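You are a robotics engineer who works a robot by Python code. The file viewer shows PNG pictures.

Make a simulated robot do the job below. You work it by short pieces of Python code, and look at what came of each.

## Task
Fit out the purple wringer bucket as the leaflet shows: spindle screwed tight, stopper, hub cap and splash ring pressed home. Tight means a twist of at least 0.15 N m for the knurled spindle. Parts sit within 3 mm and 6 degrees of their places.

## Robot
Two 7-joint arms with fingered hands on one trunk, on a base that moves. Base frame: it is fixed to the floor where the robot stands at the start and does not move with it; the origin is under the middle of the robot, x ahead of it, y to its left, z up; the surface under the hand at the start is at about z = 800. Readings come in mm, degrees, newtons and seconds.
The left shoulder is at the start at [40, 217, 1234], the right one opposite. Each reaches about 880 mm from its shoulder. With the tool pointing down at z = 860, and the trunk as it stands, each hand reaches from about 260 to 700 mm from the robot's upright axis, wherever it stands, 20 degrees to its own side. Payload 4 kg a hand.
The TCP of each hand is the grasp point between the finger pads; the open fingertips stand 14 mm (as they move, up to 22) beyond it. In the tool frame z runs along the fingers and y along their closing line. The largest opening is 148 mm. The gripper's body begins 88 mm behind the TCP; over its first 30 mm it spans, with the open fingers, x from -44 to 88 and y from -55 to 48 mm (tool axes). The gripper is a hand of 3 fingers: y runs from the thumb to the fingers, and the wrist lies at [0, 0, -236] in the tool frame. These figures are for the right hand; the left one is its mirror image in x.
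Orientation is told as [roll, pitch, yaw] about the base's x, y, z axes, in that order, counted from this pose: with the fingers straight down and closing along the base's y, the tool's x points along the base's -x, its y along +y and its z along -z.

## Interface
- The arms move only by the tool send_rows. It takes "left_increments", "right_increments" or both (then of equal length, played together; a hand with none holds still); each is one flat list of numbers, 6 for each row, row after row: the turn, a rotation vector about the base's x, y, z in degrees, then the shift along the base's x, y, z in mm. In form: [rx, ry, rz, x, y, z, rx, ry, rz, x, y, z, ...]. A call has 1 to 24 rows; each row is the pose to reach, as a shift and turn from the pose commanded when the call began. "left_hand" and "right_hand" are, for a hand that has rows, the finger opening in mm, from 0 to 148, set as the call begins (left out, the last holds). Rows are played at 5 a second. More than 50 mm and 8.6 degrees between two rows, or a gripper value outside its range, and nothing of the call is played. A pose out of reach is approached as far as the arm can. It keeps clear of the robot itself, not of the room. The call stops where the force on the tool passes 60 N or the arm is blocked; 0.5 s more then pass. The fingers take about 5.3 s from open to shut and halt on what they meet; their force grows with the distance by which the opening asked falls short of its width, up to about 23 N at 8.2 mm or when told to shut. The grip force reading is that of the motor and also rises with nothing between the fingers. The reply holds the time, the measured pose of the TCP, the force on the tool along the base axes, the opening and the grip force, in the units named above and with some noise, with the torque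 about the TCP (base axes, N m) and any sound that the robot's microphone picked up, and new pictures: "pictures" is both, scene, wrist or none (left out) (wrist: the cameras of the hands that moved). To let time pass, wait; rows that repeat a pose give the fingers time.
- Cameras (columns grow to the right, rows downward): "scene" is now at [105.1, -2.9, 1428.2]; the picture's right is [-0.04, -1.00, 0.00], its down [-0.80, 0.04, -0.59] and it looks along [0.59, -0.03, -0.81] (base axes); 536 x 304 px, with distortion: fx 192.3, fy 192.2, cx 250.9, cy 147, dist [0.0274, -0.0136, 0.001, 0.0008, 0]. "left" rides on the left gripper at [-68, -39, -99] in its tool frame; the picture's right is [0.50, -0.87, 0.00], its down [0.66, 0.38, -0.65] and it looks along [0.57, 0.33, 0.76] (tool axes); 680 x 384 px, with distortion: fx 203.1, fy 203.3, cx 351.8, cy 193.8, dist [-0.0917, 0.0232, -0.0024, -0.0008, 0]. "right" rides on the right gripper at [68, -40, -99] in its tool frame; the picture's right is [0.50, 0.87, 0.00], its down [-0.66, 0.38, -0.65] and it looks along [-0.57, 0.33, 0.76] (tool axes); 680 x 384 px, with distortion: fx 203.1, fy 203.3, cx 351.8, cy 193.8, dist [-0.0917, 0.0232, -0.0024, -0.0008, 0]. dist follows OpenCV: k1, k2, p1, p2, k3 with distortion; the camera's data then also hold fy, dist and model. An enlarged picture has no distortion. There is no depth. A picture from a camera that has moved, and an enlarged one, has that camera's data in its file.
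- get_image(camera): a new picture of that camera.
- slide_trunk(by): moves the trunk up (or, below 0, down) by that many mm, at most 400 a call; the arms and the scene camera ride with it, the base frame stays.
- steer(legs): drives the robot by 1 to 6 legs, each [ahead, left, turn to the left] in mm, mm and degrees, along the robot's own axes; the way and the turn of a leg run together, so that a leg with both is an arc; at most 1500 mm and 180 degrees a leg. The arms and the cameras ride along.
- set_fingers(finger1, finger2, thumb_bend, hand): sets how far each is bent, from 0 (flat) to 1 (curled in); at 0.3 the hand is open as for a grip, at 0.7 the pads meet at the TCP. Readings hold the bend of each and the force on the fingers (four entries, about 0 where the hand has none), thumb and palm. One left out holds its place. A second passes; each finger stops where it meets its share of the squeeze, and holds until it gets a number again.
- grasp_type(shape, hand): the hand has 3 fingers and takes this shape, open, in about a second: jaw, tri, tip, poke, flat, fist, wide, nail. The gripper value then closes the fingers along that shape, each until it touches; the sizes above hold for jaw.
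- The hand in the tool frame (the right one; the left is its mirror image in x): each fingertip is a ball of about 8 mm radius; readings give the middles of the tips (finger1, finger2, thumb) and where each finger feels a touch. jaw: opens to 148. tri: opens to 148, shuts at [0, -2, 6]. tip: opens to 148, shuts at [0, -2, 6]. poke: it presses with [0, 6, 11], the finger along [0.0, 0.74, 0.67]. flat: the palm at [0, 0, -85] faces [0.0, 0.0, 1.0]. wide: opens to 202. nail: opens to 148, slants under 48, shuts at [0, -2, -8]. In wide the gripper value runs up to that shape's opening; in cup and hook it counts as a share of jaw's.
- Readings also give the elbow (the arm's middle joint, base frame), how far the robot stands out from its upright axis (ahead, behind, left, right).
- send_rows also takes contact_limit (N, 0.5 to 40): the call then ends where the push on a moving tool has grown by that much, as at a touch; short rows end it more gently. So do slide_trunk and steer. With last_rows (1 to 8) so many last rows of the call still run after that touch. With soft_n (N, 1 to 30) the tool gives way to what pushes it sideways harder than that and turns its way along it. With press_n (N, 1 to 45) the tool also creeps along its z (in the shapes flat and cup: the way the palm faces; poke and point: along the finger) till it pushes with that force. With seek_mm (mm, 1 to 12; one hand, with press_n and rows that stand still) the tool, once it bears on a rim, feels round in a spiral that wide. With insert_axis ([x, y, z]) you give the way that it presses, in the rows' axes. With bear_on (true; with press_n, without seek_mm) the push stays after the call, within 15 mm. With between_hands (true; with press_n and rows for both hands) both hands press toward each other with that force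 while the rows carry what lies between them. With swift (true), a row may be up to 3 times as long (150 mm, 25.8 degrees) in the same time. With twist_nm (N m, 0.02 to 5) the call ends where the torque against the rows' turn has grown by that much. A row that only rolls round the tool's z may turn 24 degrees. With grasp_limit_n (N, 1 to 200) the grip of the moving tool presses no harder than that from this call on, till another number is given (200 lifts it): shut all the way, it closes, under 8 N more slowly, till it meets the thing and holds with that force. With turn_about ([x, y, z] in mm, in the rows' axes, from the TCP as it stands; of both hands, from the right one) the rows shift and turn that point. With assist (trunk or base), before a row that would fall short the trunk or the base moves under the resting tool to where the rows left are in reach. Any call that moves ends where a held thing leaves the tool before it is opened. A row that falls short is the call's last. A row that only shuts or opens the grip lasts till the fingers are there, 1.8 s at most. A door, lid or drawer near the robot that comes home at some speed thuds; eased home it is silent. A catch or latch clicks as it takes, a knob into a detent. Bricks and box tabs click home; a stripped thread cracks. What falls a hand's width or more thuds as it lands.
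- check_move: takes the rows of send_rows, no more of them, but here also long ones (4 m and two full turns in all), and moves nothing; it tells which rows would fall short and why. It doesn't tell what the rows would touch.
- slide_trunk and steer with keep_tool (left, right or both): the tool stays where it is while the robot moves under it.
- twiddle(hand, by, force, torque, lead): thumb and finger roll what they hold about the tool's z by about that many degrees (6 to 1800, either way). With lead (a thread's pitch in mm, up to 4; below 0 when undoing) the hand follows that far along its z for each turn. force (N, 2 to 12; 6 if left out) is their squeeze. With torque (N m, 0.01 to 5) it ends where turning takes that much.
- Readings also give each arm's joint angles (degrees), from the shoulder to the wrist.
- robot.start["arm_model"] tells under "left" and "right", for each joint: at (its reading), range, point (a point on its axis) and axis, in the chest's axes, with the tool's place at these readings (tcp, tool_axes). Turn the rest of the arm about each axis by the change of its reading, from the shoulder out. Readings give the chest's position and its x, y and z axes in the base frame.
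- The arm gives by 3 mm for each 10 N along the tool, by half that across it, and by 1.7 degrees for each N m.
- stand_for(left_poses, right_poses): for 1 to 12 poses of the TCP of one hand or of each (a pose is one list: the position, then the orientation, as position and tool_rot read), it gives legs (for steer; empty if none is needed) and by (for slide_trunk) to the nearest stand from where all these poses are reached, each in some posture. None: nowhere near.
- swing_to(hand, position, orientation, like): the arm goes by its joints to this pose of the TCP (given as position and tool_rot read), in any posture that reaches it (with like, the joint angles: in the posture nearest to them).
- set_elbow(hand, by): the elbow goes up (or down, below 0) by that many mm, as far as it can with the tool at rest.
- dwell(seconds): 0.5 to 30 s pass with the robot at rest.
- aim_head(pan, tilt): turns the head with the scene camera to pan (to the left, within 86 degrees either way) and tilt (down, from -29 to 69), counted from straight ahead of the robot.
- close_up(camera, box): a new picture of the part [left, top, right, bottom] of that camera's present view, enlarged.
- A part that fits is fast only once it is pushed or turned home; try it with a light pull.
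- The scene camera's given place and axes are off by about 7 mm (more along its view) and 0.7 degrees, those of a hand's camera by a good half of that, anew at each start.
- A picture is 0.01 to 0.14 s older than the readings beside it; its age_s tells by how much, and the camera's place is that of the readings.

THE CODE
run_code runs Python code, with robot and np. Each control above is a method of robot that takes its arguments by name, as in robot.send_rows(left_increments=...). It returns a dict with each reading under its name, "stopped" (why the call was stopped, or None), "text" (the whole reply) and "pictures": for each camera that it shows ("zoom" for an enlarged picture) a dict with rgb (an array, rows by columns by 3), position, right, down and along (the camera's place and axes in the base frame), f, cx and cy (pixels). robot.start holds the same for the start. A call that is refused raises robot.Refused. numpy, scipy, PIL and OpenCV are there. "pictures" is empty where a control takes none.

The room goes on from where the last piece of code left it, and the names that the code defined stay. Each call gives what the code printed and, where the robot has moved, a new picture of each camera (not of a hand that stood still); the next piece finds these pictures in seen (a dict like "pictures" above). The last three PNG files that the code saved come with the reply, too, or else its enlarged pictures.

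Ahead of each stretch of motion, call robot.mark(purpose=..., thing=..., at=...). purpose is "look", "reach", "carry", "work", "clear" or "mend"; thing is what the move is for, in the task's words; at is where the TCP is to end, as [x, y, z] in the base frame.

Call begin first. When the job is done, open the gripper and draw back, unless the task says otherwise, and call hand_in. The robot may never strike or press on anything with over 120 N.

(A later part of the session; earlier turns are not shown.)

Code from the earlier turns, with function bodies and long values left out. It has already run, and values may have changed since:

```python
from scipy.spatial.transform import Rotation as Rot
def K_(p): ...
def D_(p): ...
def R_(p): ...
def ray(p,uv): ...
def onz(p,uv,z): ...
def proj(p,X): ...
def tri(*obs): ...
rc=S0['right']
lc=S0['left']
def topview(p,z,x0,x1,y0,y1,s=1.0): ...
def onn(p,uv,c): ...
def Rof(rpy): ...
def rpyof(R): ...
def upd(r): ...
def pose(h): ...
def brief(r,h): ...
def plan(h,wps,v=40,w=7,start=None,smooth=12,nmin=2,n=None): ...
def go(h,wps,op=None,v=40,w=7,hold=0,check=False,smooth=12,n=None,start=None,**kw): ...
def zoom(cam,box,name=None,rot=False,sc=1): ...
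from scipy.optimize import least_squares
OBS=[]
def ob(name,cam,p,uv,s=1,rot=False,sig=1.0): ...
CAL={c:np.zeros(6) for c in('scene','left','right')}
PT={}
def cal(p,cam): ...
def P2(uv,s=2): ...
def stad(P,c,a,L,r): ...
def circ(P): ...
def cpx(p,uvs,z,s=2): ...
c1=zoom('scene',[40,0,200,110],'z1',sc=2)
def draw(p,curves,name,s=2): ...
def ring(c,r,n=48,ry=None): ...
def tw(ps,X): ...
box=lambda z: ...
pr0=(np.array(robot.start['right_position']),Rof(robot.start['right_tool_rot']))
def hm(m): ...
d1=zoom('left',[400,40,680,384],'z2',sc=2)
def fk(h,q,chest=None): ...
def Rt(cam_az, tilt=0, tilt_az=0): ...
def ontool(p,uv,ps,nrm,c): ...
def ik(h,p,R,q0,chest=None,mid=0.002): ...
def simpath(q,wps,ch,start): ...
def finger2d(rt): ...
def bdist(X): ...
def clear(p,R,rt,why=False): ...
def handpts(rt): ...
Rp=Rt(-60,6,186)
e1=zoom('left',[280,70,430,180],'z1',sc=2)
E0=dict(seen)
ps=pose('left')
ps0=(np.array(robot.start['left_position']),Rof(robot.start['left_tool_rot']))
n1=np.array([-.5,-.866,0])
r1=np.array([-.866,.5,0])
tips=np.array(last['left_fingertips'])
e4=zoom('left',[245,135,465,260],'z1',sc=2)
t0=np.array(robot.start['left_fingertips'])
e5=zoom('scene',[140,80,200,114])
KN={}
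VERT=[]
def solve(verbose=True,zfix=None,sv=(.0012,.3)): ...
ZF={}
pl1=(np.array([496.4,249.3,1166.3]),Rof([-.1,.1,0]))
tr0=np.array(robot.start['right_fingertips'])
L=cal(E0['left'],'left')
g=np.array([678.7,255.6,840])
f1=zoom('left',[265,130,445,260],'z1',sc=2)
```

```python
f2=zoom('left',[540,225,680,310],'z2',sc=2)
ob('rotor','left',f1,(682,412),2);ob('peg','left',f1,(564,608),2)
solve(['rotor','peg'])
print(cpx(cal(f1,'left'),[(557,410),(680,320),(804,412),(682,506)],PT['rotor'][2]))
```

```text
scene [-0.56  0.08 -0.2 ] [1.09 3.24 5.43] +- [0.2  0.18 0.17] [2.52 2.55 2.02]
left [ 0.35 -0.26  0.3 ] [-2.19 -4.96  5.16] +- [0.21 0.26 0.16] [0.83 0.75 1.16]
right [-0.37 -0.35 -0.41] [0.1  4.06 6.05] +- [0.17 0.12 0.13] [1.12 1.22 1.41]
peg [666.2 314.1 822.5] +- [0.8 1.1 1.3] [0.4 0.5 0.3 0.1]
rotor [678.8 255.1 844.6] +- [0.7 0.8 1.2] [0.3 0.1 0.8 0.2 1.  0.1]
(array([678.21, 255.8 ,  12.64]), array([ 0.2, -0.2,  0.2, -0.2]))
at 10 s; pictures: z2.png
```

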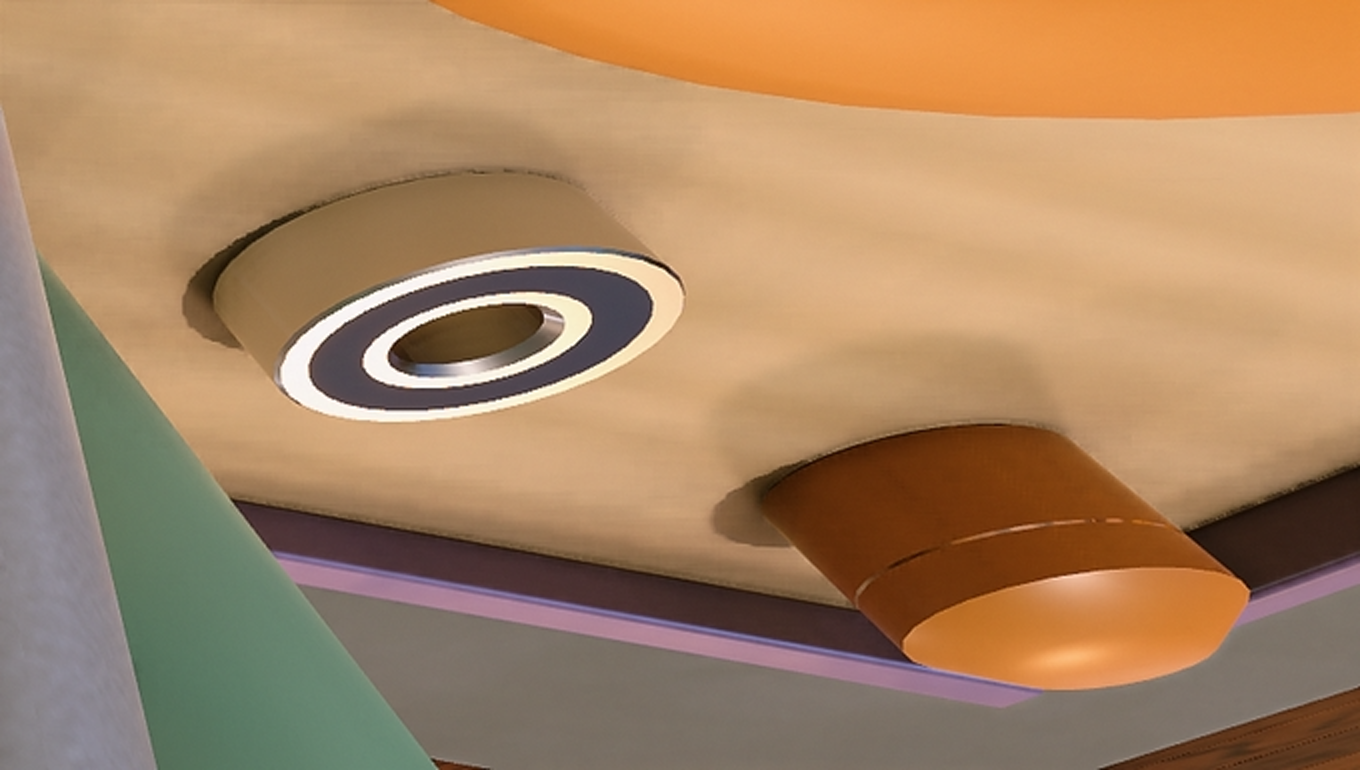

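```python
ob('bearing','left',f2,(479,337),2);ob('cap','left',f2,(1076,628),2);ob('mat2','left',f2,(1003,707),2)
def rel(h,d,n=2,hold=0,op=None,rot=(0,0,0),**kw):
    rows=[np.r_[np.array(rot,float),np.array(d,float)]*min(1,(i+1)/n) for i in range(n+hold)]
    a={h+'_increments':[float(x) for x in np.round(rows,2).ravel()]}
    if op is not None:a[h+'_hand']=op
    r=upd(robot.send_rows(**a,**kw));brief(r,h)
    for l in r['text'].split('\n'):
        if not l.startswith(('left_','right_','clock','chest','head','stands','robot x','trunk travel')):print('  |',l)
    return r
r=rel('left',[-1.7,2.2,-0.7],n=1,hold=4,op=0,grasp_limit_n=8)
f3=zoom('left',[265,130,445,260],'z1',sc=2)
print(r['text'])
```

```text
t 11.4 stopped: None {'position': [676.8, 257.7, 840.2], 'tool_rot': [3.3, -4.9, -29.9], 'contact_force': [0.1, 0.3, -0.4], 'torque': [0.03, -0.02, 0.04], 'finger_gap': 21.4, 'gripper_force': 5.5, 'finger forces': [5.6, 4.5, 0.1, 0.0, 5.2, 0.0], 'fingertips': [[-14.8, 9.4, 5.7], [17.2, 9.4, 5.8], [0.6, -18.0, 6.3]], 'joint angles': [77.6, 20.2, -96.3, 38.8, -114.9, 81.1, -123.0]}
  | left joints allow a turn about the tool's z of: [40.0, -310.0]
clock: 11.4
left_position: [676.8, 257.7, 840.2]
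left_tool_rot: [3.3, -4.9, -29.9]
left_contact_force: [0.1, 0.3, -0.4]
left_mean force: [0.13, -0.13, 0.26]
left_torque: [0.03, -0.02, 0.04]
left_finger_gap: 21.4
left_gripper_force: 5.5
left_shape: jaw
left_bend: [0.65, 0.64, 0.64]
left_finger forces: [5.6, 4.5, 0.1, 0.0, 5.2, 0.0]
left_fingertips: [[-14.8, 9.4, 5.7], [17.2, 9.4, 5.8], [0.6, -18.0, 6.3]]
left_touch: [[-10.2, 5.7, 5.1], [12.3, 8.1, 6.0], [-0.5, -12.8, 6.2]]
left_joint angles: [77.6, 20.2, -96.3, 38.8, -114.9, 81.1, -123.0]
left_elbow: [383.2, 317.4, 1156.5]
right_position: [589.0, -371.7, 1193.6]
right_tool_rot: [0.0, -0.1, -31.7]
right_contact_force: [0.2, 0.3, 0.0]
right_mean force: [0.27, -0.17, 0.03]
right_torque: [0.02, 0.0, 0.01]
right_finger_gap: 147.9
right_gripper_force: 0.0
right_shape: jaw
right_bend: [0.3, 0.3, 0.3]
right_finger forces: [0.0, 0.1, 0.0, 0.1, 0.0, 0.1]
right_fingertips: [[71.0, 40.2, 5.8], [-71.2, 41.2, 5.9], [-0.8, -82.2, 5.5]]
right_joint angles: [113.6, 39.1, -97.9, 56.4, -128.4, 133.9, 89.8]
right_elbow: [319.9, -422.7, 1354.0]
left joints allow a turn about the tool's z of: [40.0, -310.0]
trunk travel left (down, up): [-404.0, 102.0]
robot x, y, heading: [2.0, 0.1, -0.1]
stands out: [733.0, 276.0, 379.0, 491.0]
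chest position: [6.5, 0.1, 1232.4]
chest axes: [[1.0, 0.0, -0.0056], [0.0, 1.0, 0.0006], [0.0056, -0.0006, 1.0]]
head pan, tilt: [-2.6, 53.4]
at 11 s; pictures: scene, left, z1.png
```

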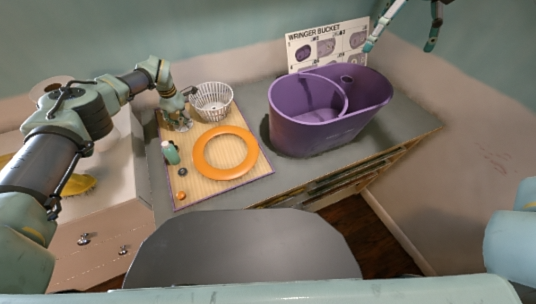

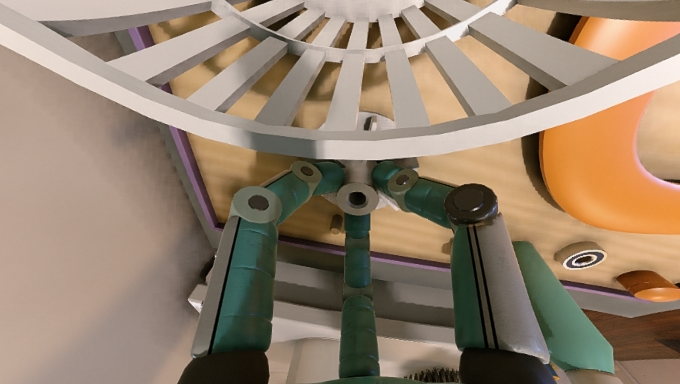

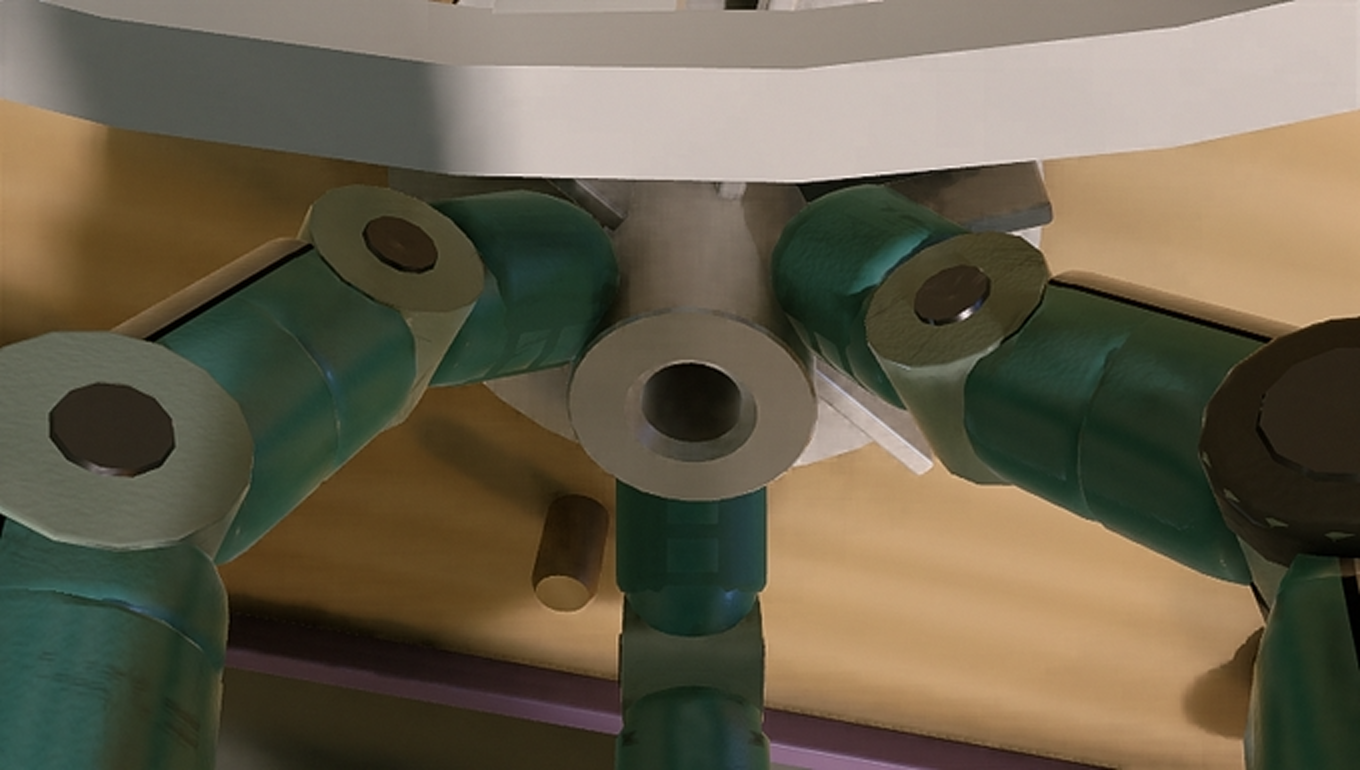

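```python
pg=pose('left');rot_top_t=(onz(cal(f3,'left'),P2((693,407)),844.6)-pg[0])@pg[1];rot_ax_t=np.array([0,0,1.])@pg[1];print(rot_top_t,rot_ax_t)
L=cal(seen['left'],'left')
print('thumb',[ontool(L,u,pg,[-1,0,0],10.5) for u in [(471,201),(402,180)]],'f1',[(lambda X:(round(X@r1,1).item(),round(X[2],1).item()))(ontool(L,u,pg,n1,10.5)) for u in [(259,203),(307,171)]])
robot.mark(purpose='carry',thing='rotor',at=[650,-371,850])
W=[([672,263,960],Rp),([630,275,1030],Rt(-10,6,236)),([594,291,1080],Rt(70,6,316))]
go('left',W,v=35,w=8,check=True)
r=go('left',W,v=35,w=8,smooth=25)
```

```text
[-0.75 -1.19 -4.43] [-0.09  0.06 -0.99]
thumb [array([-10.5 , -50.68, -42.79]), array([-10.5 , -30.23, -16.87])] f1 [(46.7, -41.0), (33.8, -11.6)]
every row is in reach
left fingertips at the last pose, as now bent (base frame): [[582.0, 304.0, 1076.0], [588.0, 272.0, 1074.0], [611.0, 294.0, 1073.0]]
t 17.2 stopped: None {'position': [595.1, 290.8, 1081.1], 'tool_rot': [3.6, -5.0, 99.6], 'contact_force': [0.1, 0.6, 0.0], 'torque': [0.0, -0.03, 0.0], 'finger_gap': 21.8, 'gripper_force': 7.5, 'finger forces': [6.5, 5.7, 0.1, 0.1, 6.7, 0.1], 'fingertips': [[-14.8, 9.4, 5.7], [16.2, 8.5, 6.0], [0.1, -17.5, 5.2]], 'joint angles': [99.3, 33.7, -91.4, 65.5, -131.8, 128.2, -4.3]}
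at 17 s; pictures: scene, left
```

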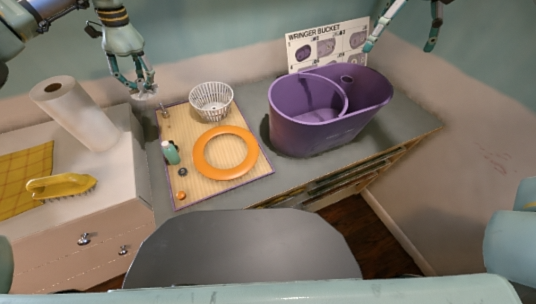

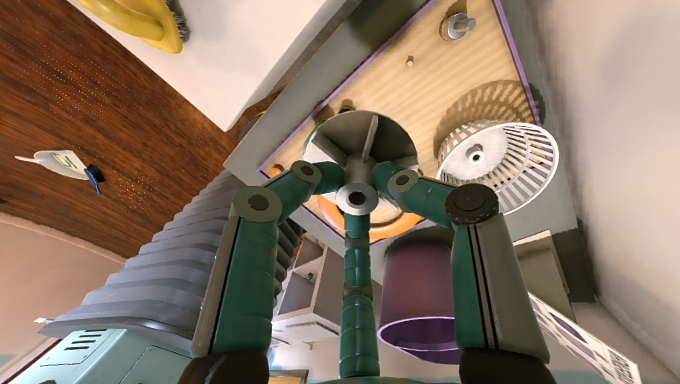

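```python
g1=zoom('left',[270,100,450,225],'z1',sc=2)
g2=zoom('left',[390,0,510,75],'z2',sc=2)
g3=zoom('left',[425,110,575,225],'z3',sc=2)
pg1=pose('left')
```

```text
at 17 s; pictures: z1.png, z2.png, z3.png
```

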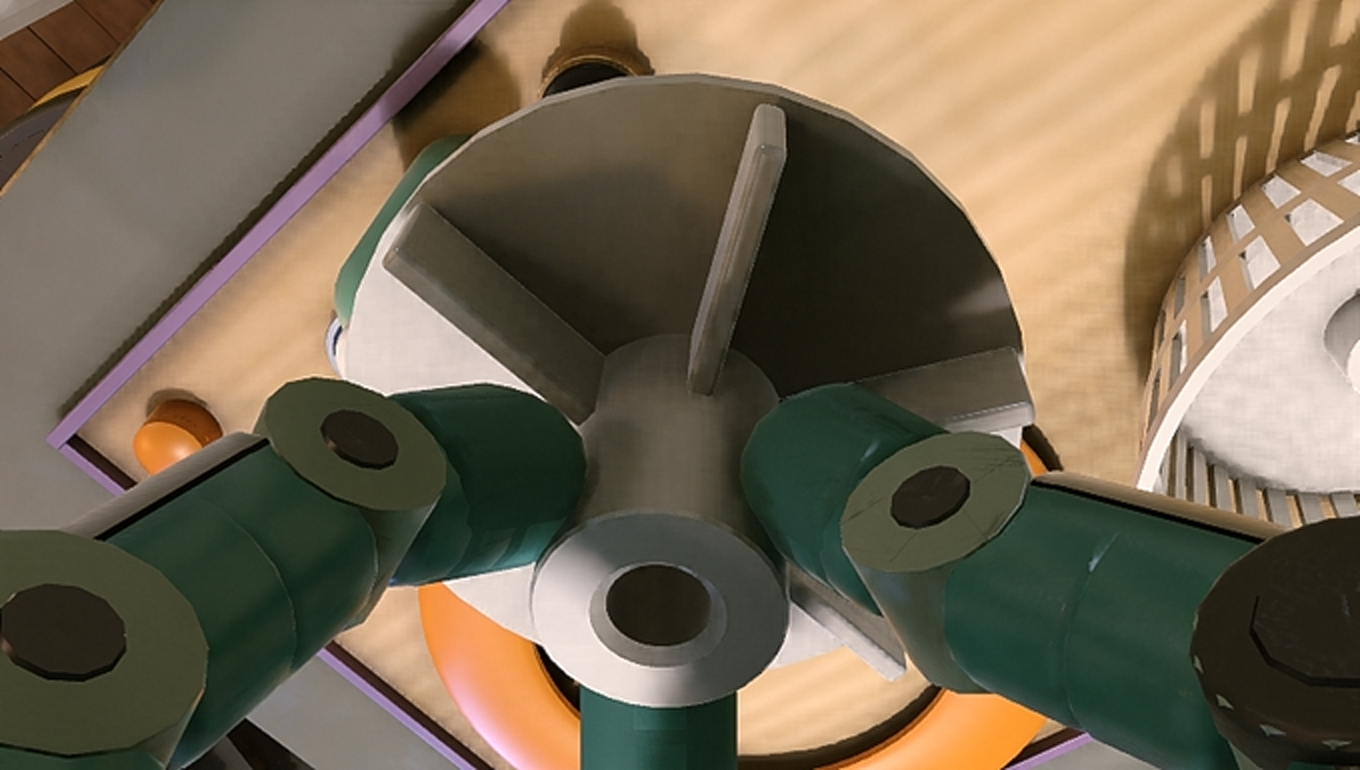

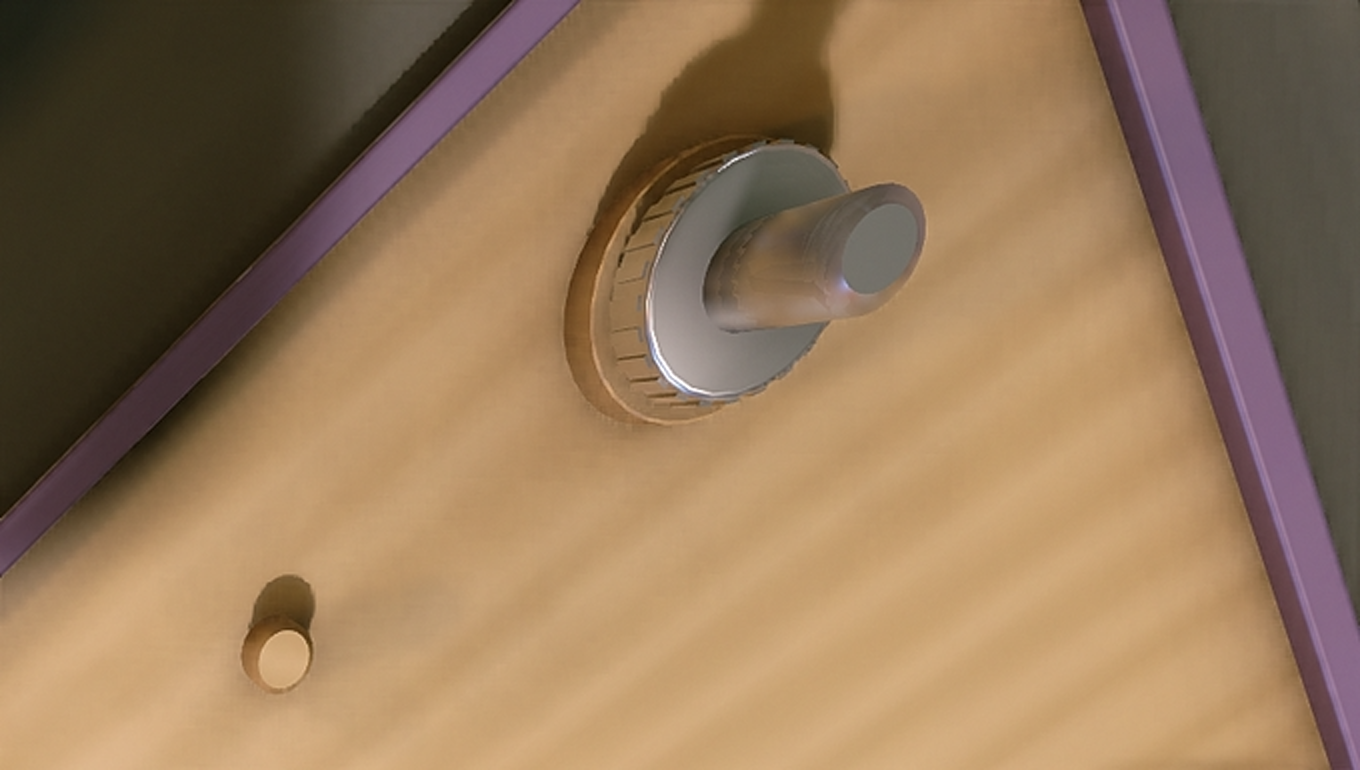

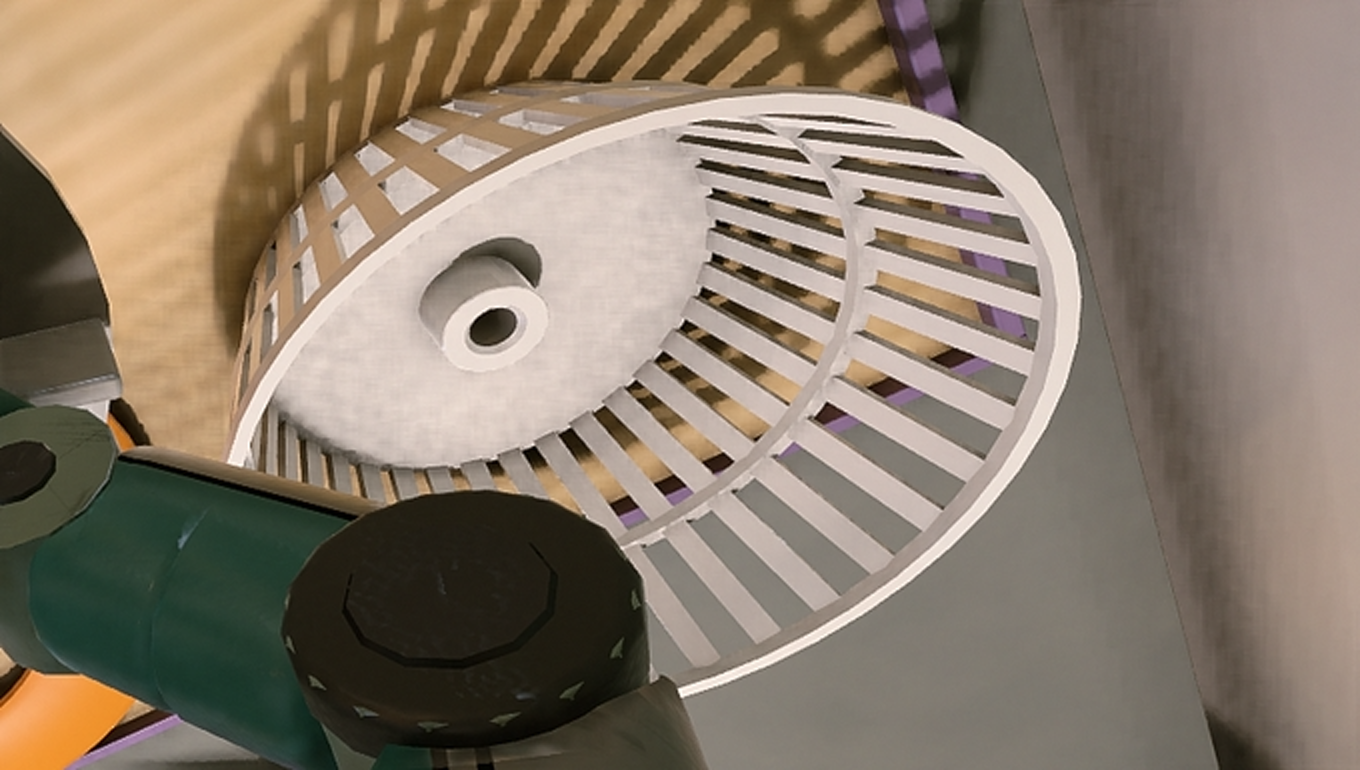

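```python
g4=zoom('left',[500,225,660,384],'z1',sc=2,rot=True)
g5=zoom('scene',[100,58,190,109],'z2',sc=2)
g6=zoom('left',[300,85,413,149],'z3',sc=2)
```

```text
at 17 s; pictures: z1.png, z2.png, z3.png
```

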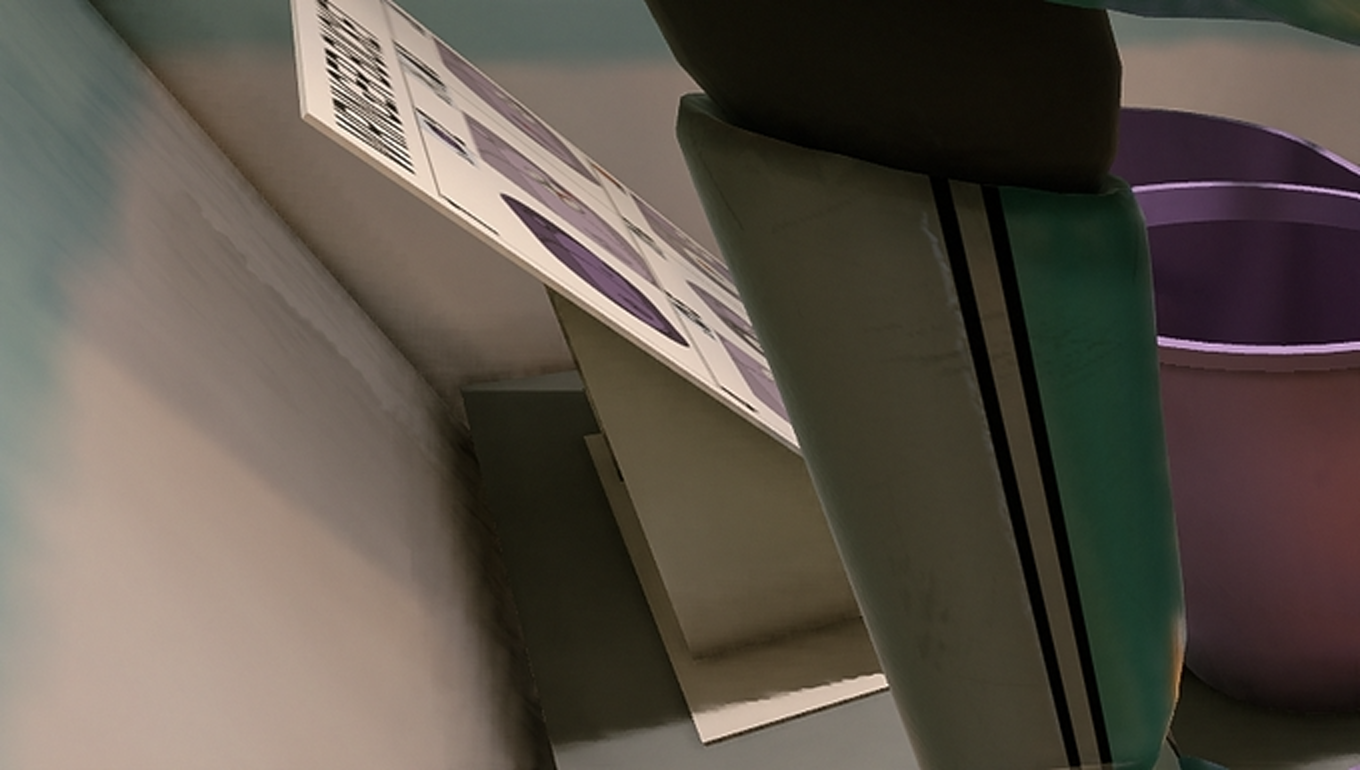

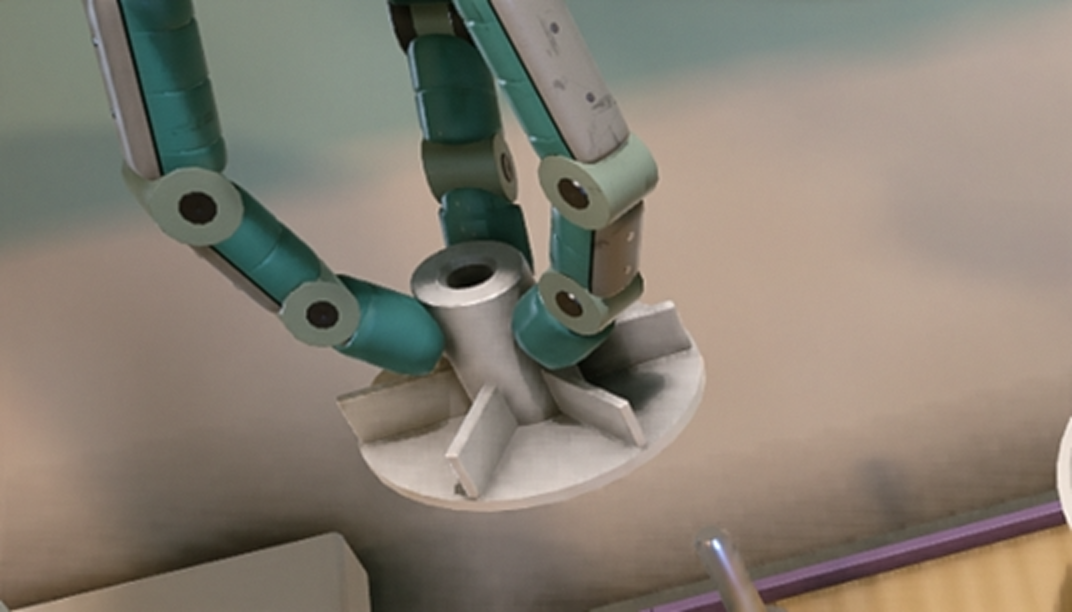

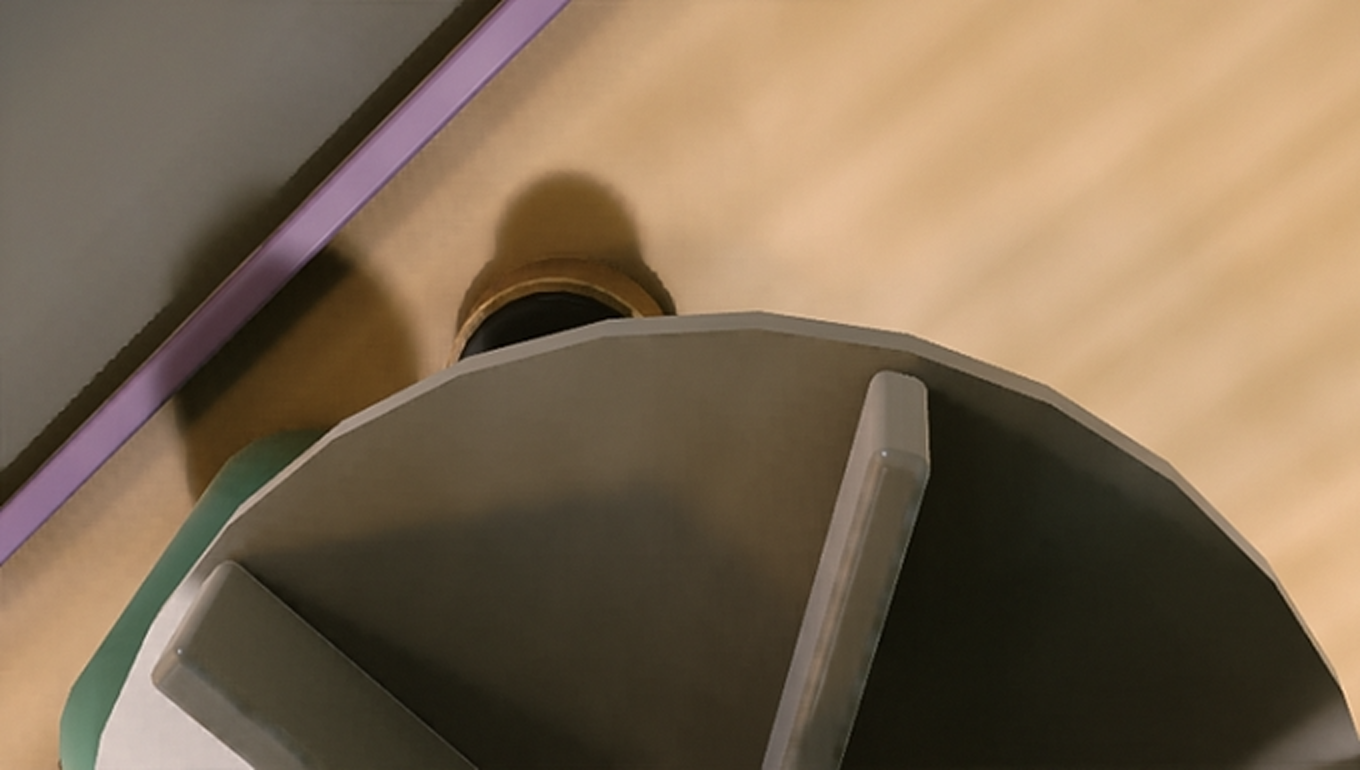

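```python
for a_ in [('spindle','left',g2,(881,249),2),('peg','left',g2,(284,659),2),('bhub','left',g3,(494,326),2),('mat2','left',g1,(47,441),2),('lTL','left',g4,(307,116),2,True),('rotH','left',g1,(658,609),2),('rotH','scene',g5,(471,273),2)]:ob(*a_)
solve([n for n in PT if n not in KN]+['rotH'])
print('in hand',(PT['rotH']-pg1[0])@pg1[1],rot_top_t)
G1=cal(g1,'left');G5=cal(g5,'scene');zt=PT['rotH'][2]
print(cpx(G1,[(346,350),(400,215),(540,108),(690,83),(850,125),(965,220),(1020,330),(790,668)],zt-34.5),cpx(G5,[(360,447),(400,488),(480,502),(600,476),(680,425),(702,370)],zt-34.5))
robot.mark(purpose='carry',thing='rotor',at=[650,-371,850])
r=upd(robot.steer(legs=[[46,-143,0],[0,0,-48]]));print(r['text'])
```

```text
scene [-0.57 -0.02 -0.1 ] [1.86 3.77 5.22] +- [0.19 0.17 0.15] [2.27 2.4  1.8 ]
left [ 0.13 -0.36  0.28] [-2.55 -5.41  4.4 ] +- [0.14 0.15 0.13] [0.63 0.67 0.91]
right [-0.32 -0.36 -0.32] [-0.1   3.93  6.22] +- [0.16 0.12 0.11] [1.08 1.2  1.3 ]
arcb [ 716.8 -205.1 1012.8] +- [2.1 1.3 2.3] [0.6 1.2]
arcf [ 503.4 -280.3 1011.6] +- [1.2 1.2 2.3] [0.4 0.8]
bearing [444.5 220.5 815.9] +- [0.8 0.6 1.1] [0.7 0.5 0.7 0.1]
bhub [752.3 130.2 829. ] +- [1.1 0.8 1.5] [0.5 1.3 1.3 0.6]
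bottle [495.2 257.  916.1] +- [0.7 0.7 1.4] [0.3 0.3 2. ]
cap [355.6 210.  823.2] +- [0.9 0.8 1.2] [0.5 0.3 0.2 0.2]
drain [ 634.4 -450.3  817.8] +- [2.1 1.5 5. ] [0.1 1. ]
holder [ 732.8 -400.   971.5] +- [2.7 1.2 3.7] [0.  0.4]
l23 [ 945.2 -454.6  962.8] +- [4.4 1.9 3.3] [0.3 0.1 0.6]
lTL [ 905.9 -175.1 1063.1] +- [1.6 1.2 1.4] [0.3 0.2 0.6]
lTR [1051.3 -568.2 1062.8] +- [8.  3.9 3.7] [0.5 0.1 0.9]
mat1 [771.6 403.1 813.5] +- [2.2 2.  2.4] [0.3 0.2 0.4]
mat2 [305.5 225.8 813.8] +- [1.4 0.9 1.4] [1.3 1.9 0.3 0.3 0.7]
mat3 [ 434.1 -108.   803.5] +- [1.9 1.4 5.7] [0.2 0.1]
peg [666.5 315.6 821.9] +- [0.4 0.6 1. ] [0.3 0.3 0.4 0.2 0.2]
post [ 597.3 -207.6  876.5] +- [1.3 1.3 3. ] [0.  0.4]
rotH [ 595.2  290.1 1083.7] +- [0.6 0.9 1.2] [0. 0.]
rotor [679.1 255.9 844. ] +- [0.4 0.6 1. ] [0.2 0.4 0.3 0.3 1.2 0.2]
spindle [733.  340.3 882. ] +- [0.8 0.7 1.5] [1.3 0.3 1.8 0.2]
stopper [545.2 269.1 857.2] +- [0.8 0.8 1.9] [1.1 0.6 1.7]
tabc [217.4 257.  799.9] +- [2.5 3.2 4.3] [0.9 0.3]
in hand [ 0.51  0.22 -2.62] [-0.75 -1.19 -4.43]
(array([594.78, 290.01,  41.09]), array([ 0.1, -0.2,  0.1,  0.1, -0. , -0.1,  0.1, -0. ])) (array([595.05, 290.49,  41.23]), array([ 0.1,  0.1, -0.3, -0.3,  0.9, -0.5]))
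clock: 21.2
left_position: [657.0, -396.5, 1081.4]
left_tool_rot: [3.6, -5.1, 50.9]
left_contact_force: [0.2, 0.4, -0.1]
left_torque: [0.02, 0.03, -0.02]
left_finger_gap: 21.7
left_gripper_force: 5.5
left_shape: jaw
left_bend: [0.65, 0.64, 0.64]
left_finger forces: [5.0, 4.6, 0.0, 0.0, 5.2, 0.0]
left_fingertips: [[-14.8, 9.4, 5.7], [17.4, 9.7, 5.9], [-0.5, -19.1, 5.9]]
left_touch: [[-10.1, 5.7, 5.3], [11.7, 5.7, 6.4], [-0.7, -12.7, 5.6]]
left_joint angles: [99.3, 33.7, -91.4, 65.7, -131.8, 128.2, -4.2]
left_elbow: [579.5, -149.1, 1286.7]
right_position: [156.1, -828.9, 1193.0]
right_tool_rot: [0.0, -0.1, -80.8]
right_contact_force: [0.0, -0.5, 0.5]
right_torque: [-0.01, 0.02, 0.01]
right_finger_gap: 147.9
right_gripper_force: 0.1
right_shape: jaw
right_bend: [0.3, 0.3, 0.3]
right_finger forces: [0.0, 0.0, 0.0, 0.0, 0.0, 0.1]
right_fingertips: [[71.0, 40.2, 5.8], [-71.2, 41.2, 5.9], [-0.8, -82.2, 5.5]]
right_joint angles: [113.7, 38.9, -98.1, 56.0, -128.4, 134.0, 89.6]
right_elbow: [-59.4, -660.0, 1349.0]
trunk travel left (down, up): [-404.0, 102.0]
robot x, y, heading: [46.0, -141.0, -48.6]
stands out: [680.0, 276.0, 461.0, 490.0]
chest position: [51.0, -147.0, 1233.2]
chest axes: [[0.6599, -0.7514, -0.0054], [0.7514, 0.6599, 0.0003], [0.0033, -0.0043, 1.0]]
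head pan, tilt: [-2.6, 53.4]
at 21 s; pictures: scene, right, left
```

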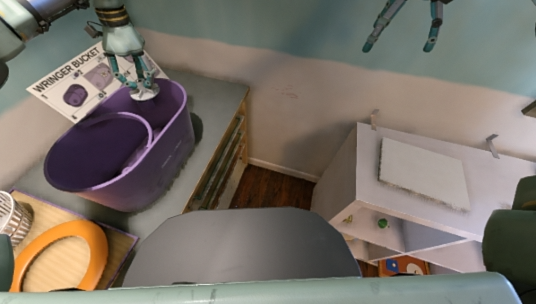

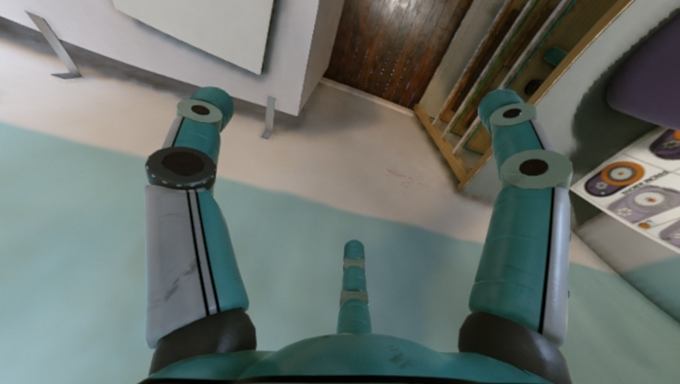

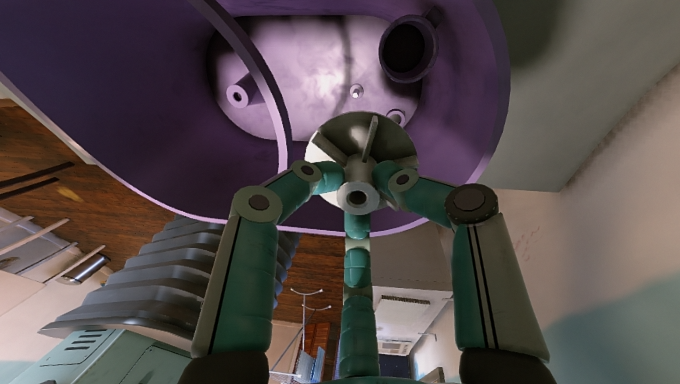

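```python
H0=dict(seen)
h1=zoom('left',[315,65,428,129],'z1',sc=2)
h2=zoom('left',[195,55,308,119],'z2',sc=2)
h3=zoom('left',[345,0,505,90],'z3',sc=2)
```

```text
at 21 s; pictures: z1.png, z2.png, z3.png
```

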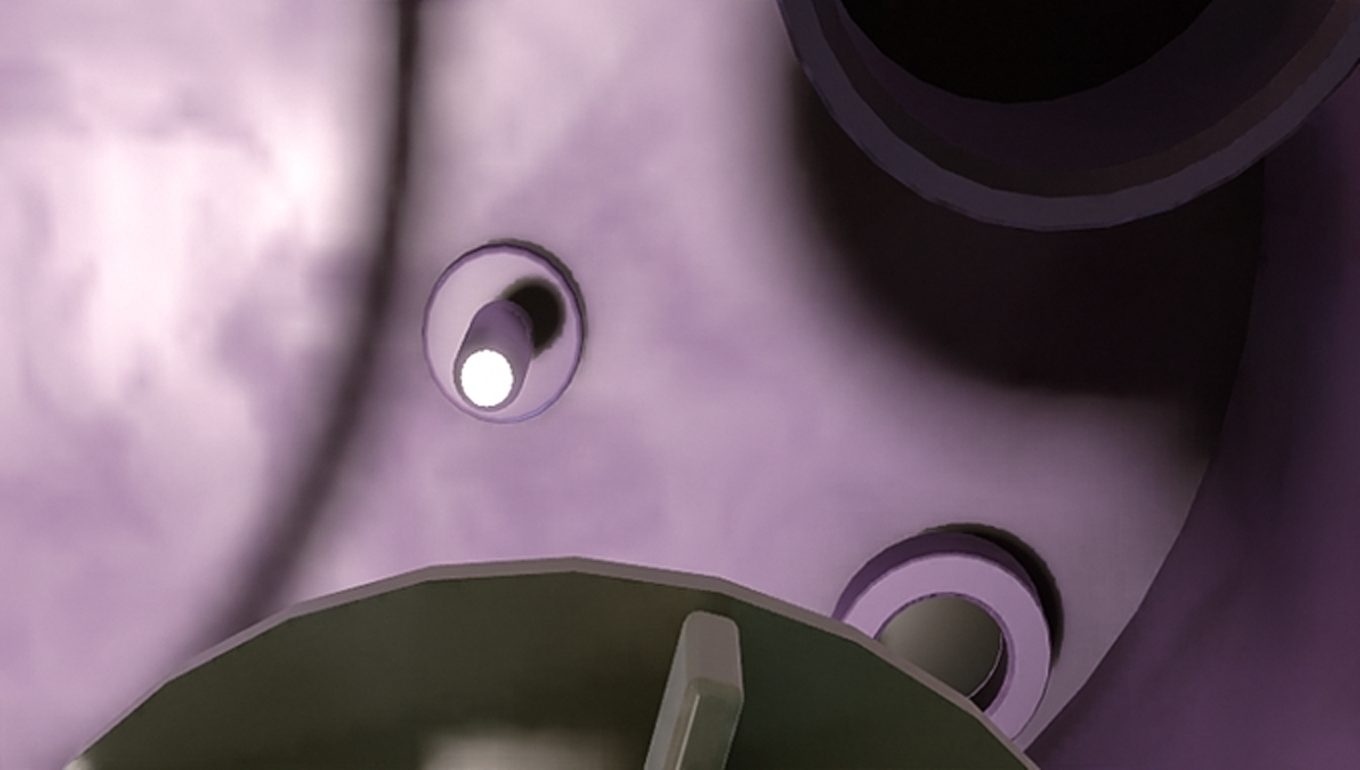

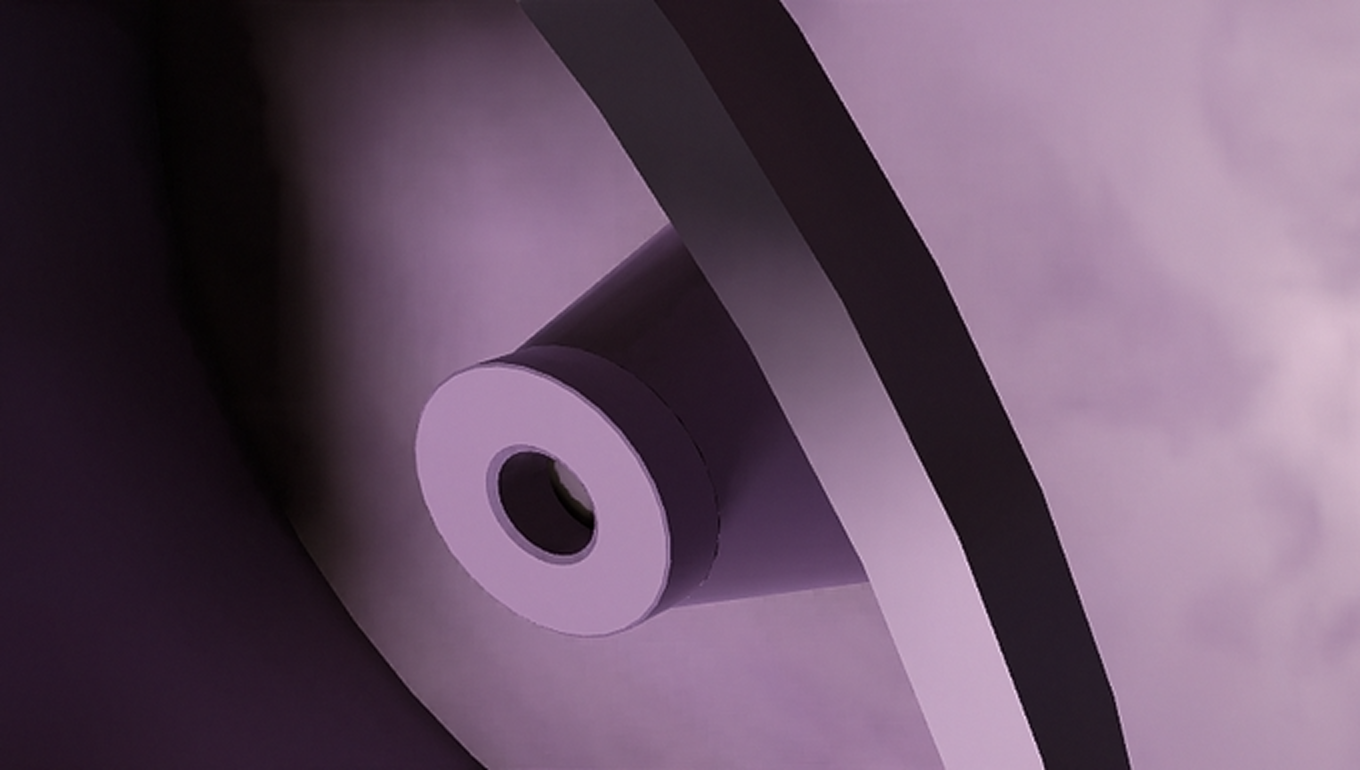

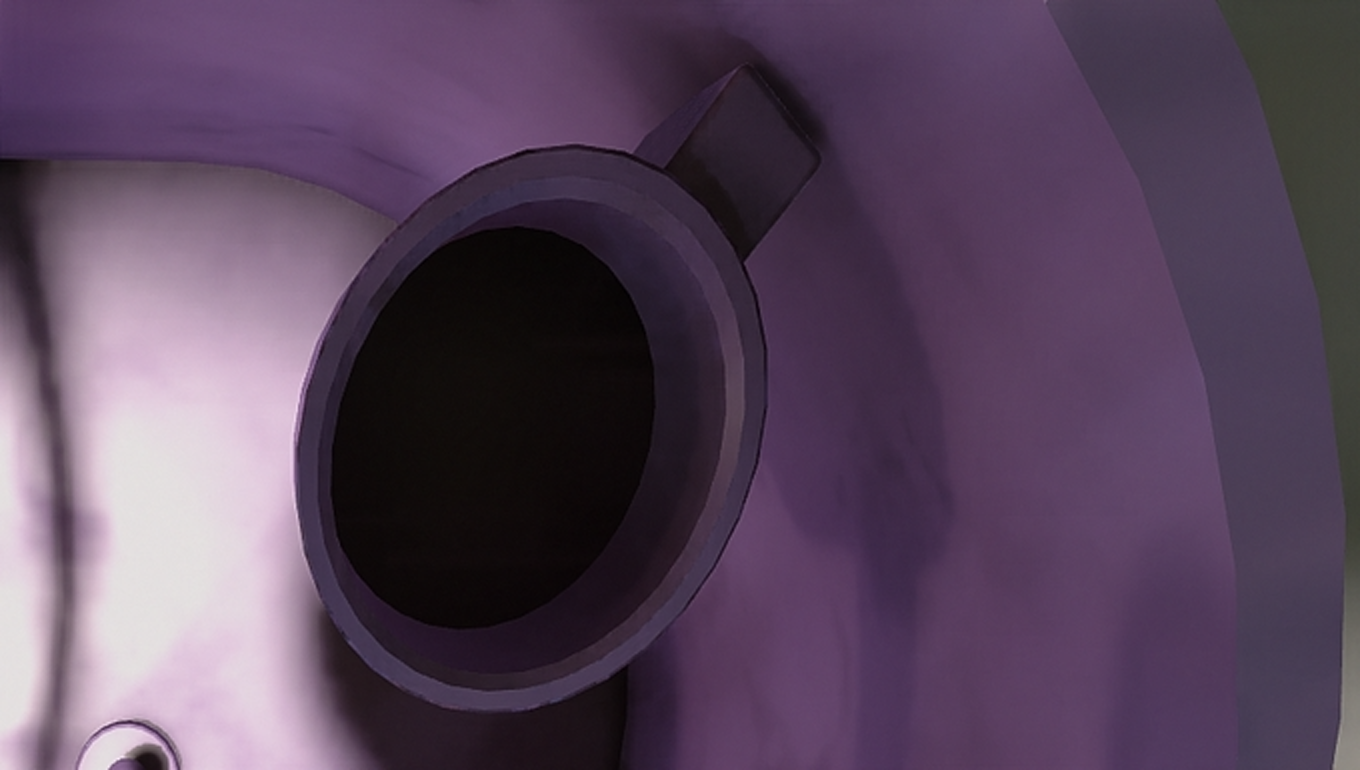

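```python
h4=zoom('right',[575,110,680,230],'z1',sc=2,rot=True)
h5=zoom('scene',[35,65,205,215],'z2',sc=2)
h6=zoom('left',[150,0,530,240],'z3',sc=2)
```

```text
at 21 s; pictures: z1.png, z2.png, z3.png
```

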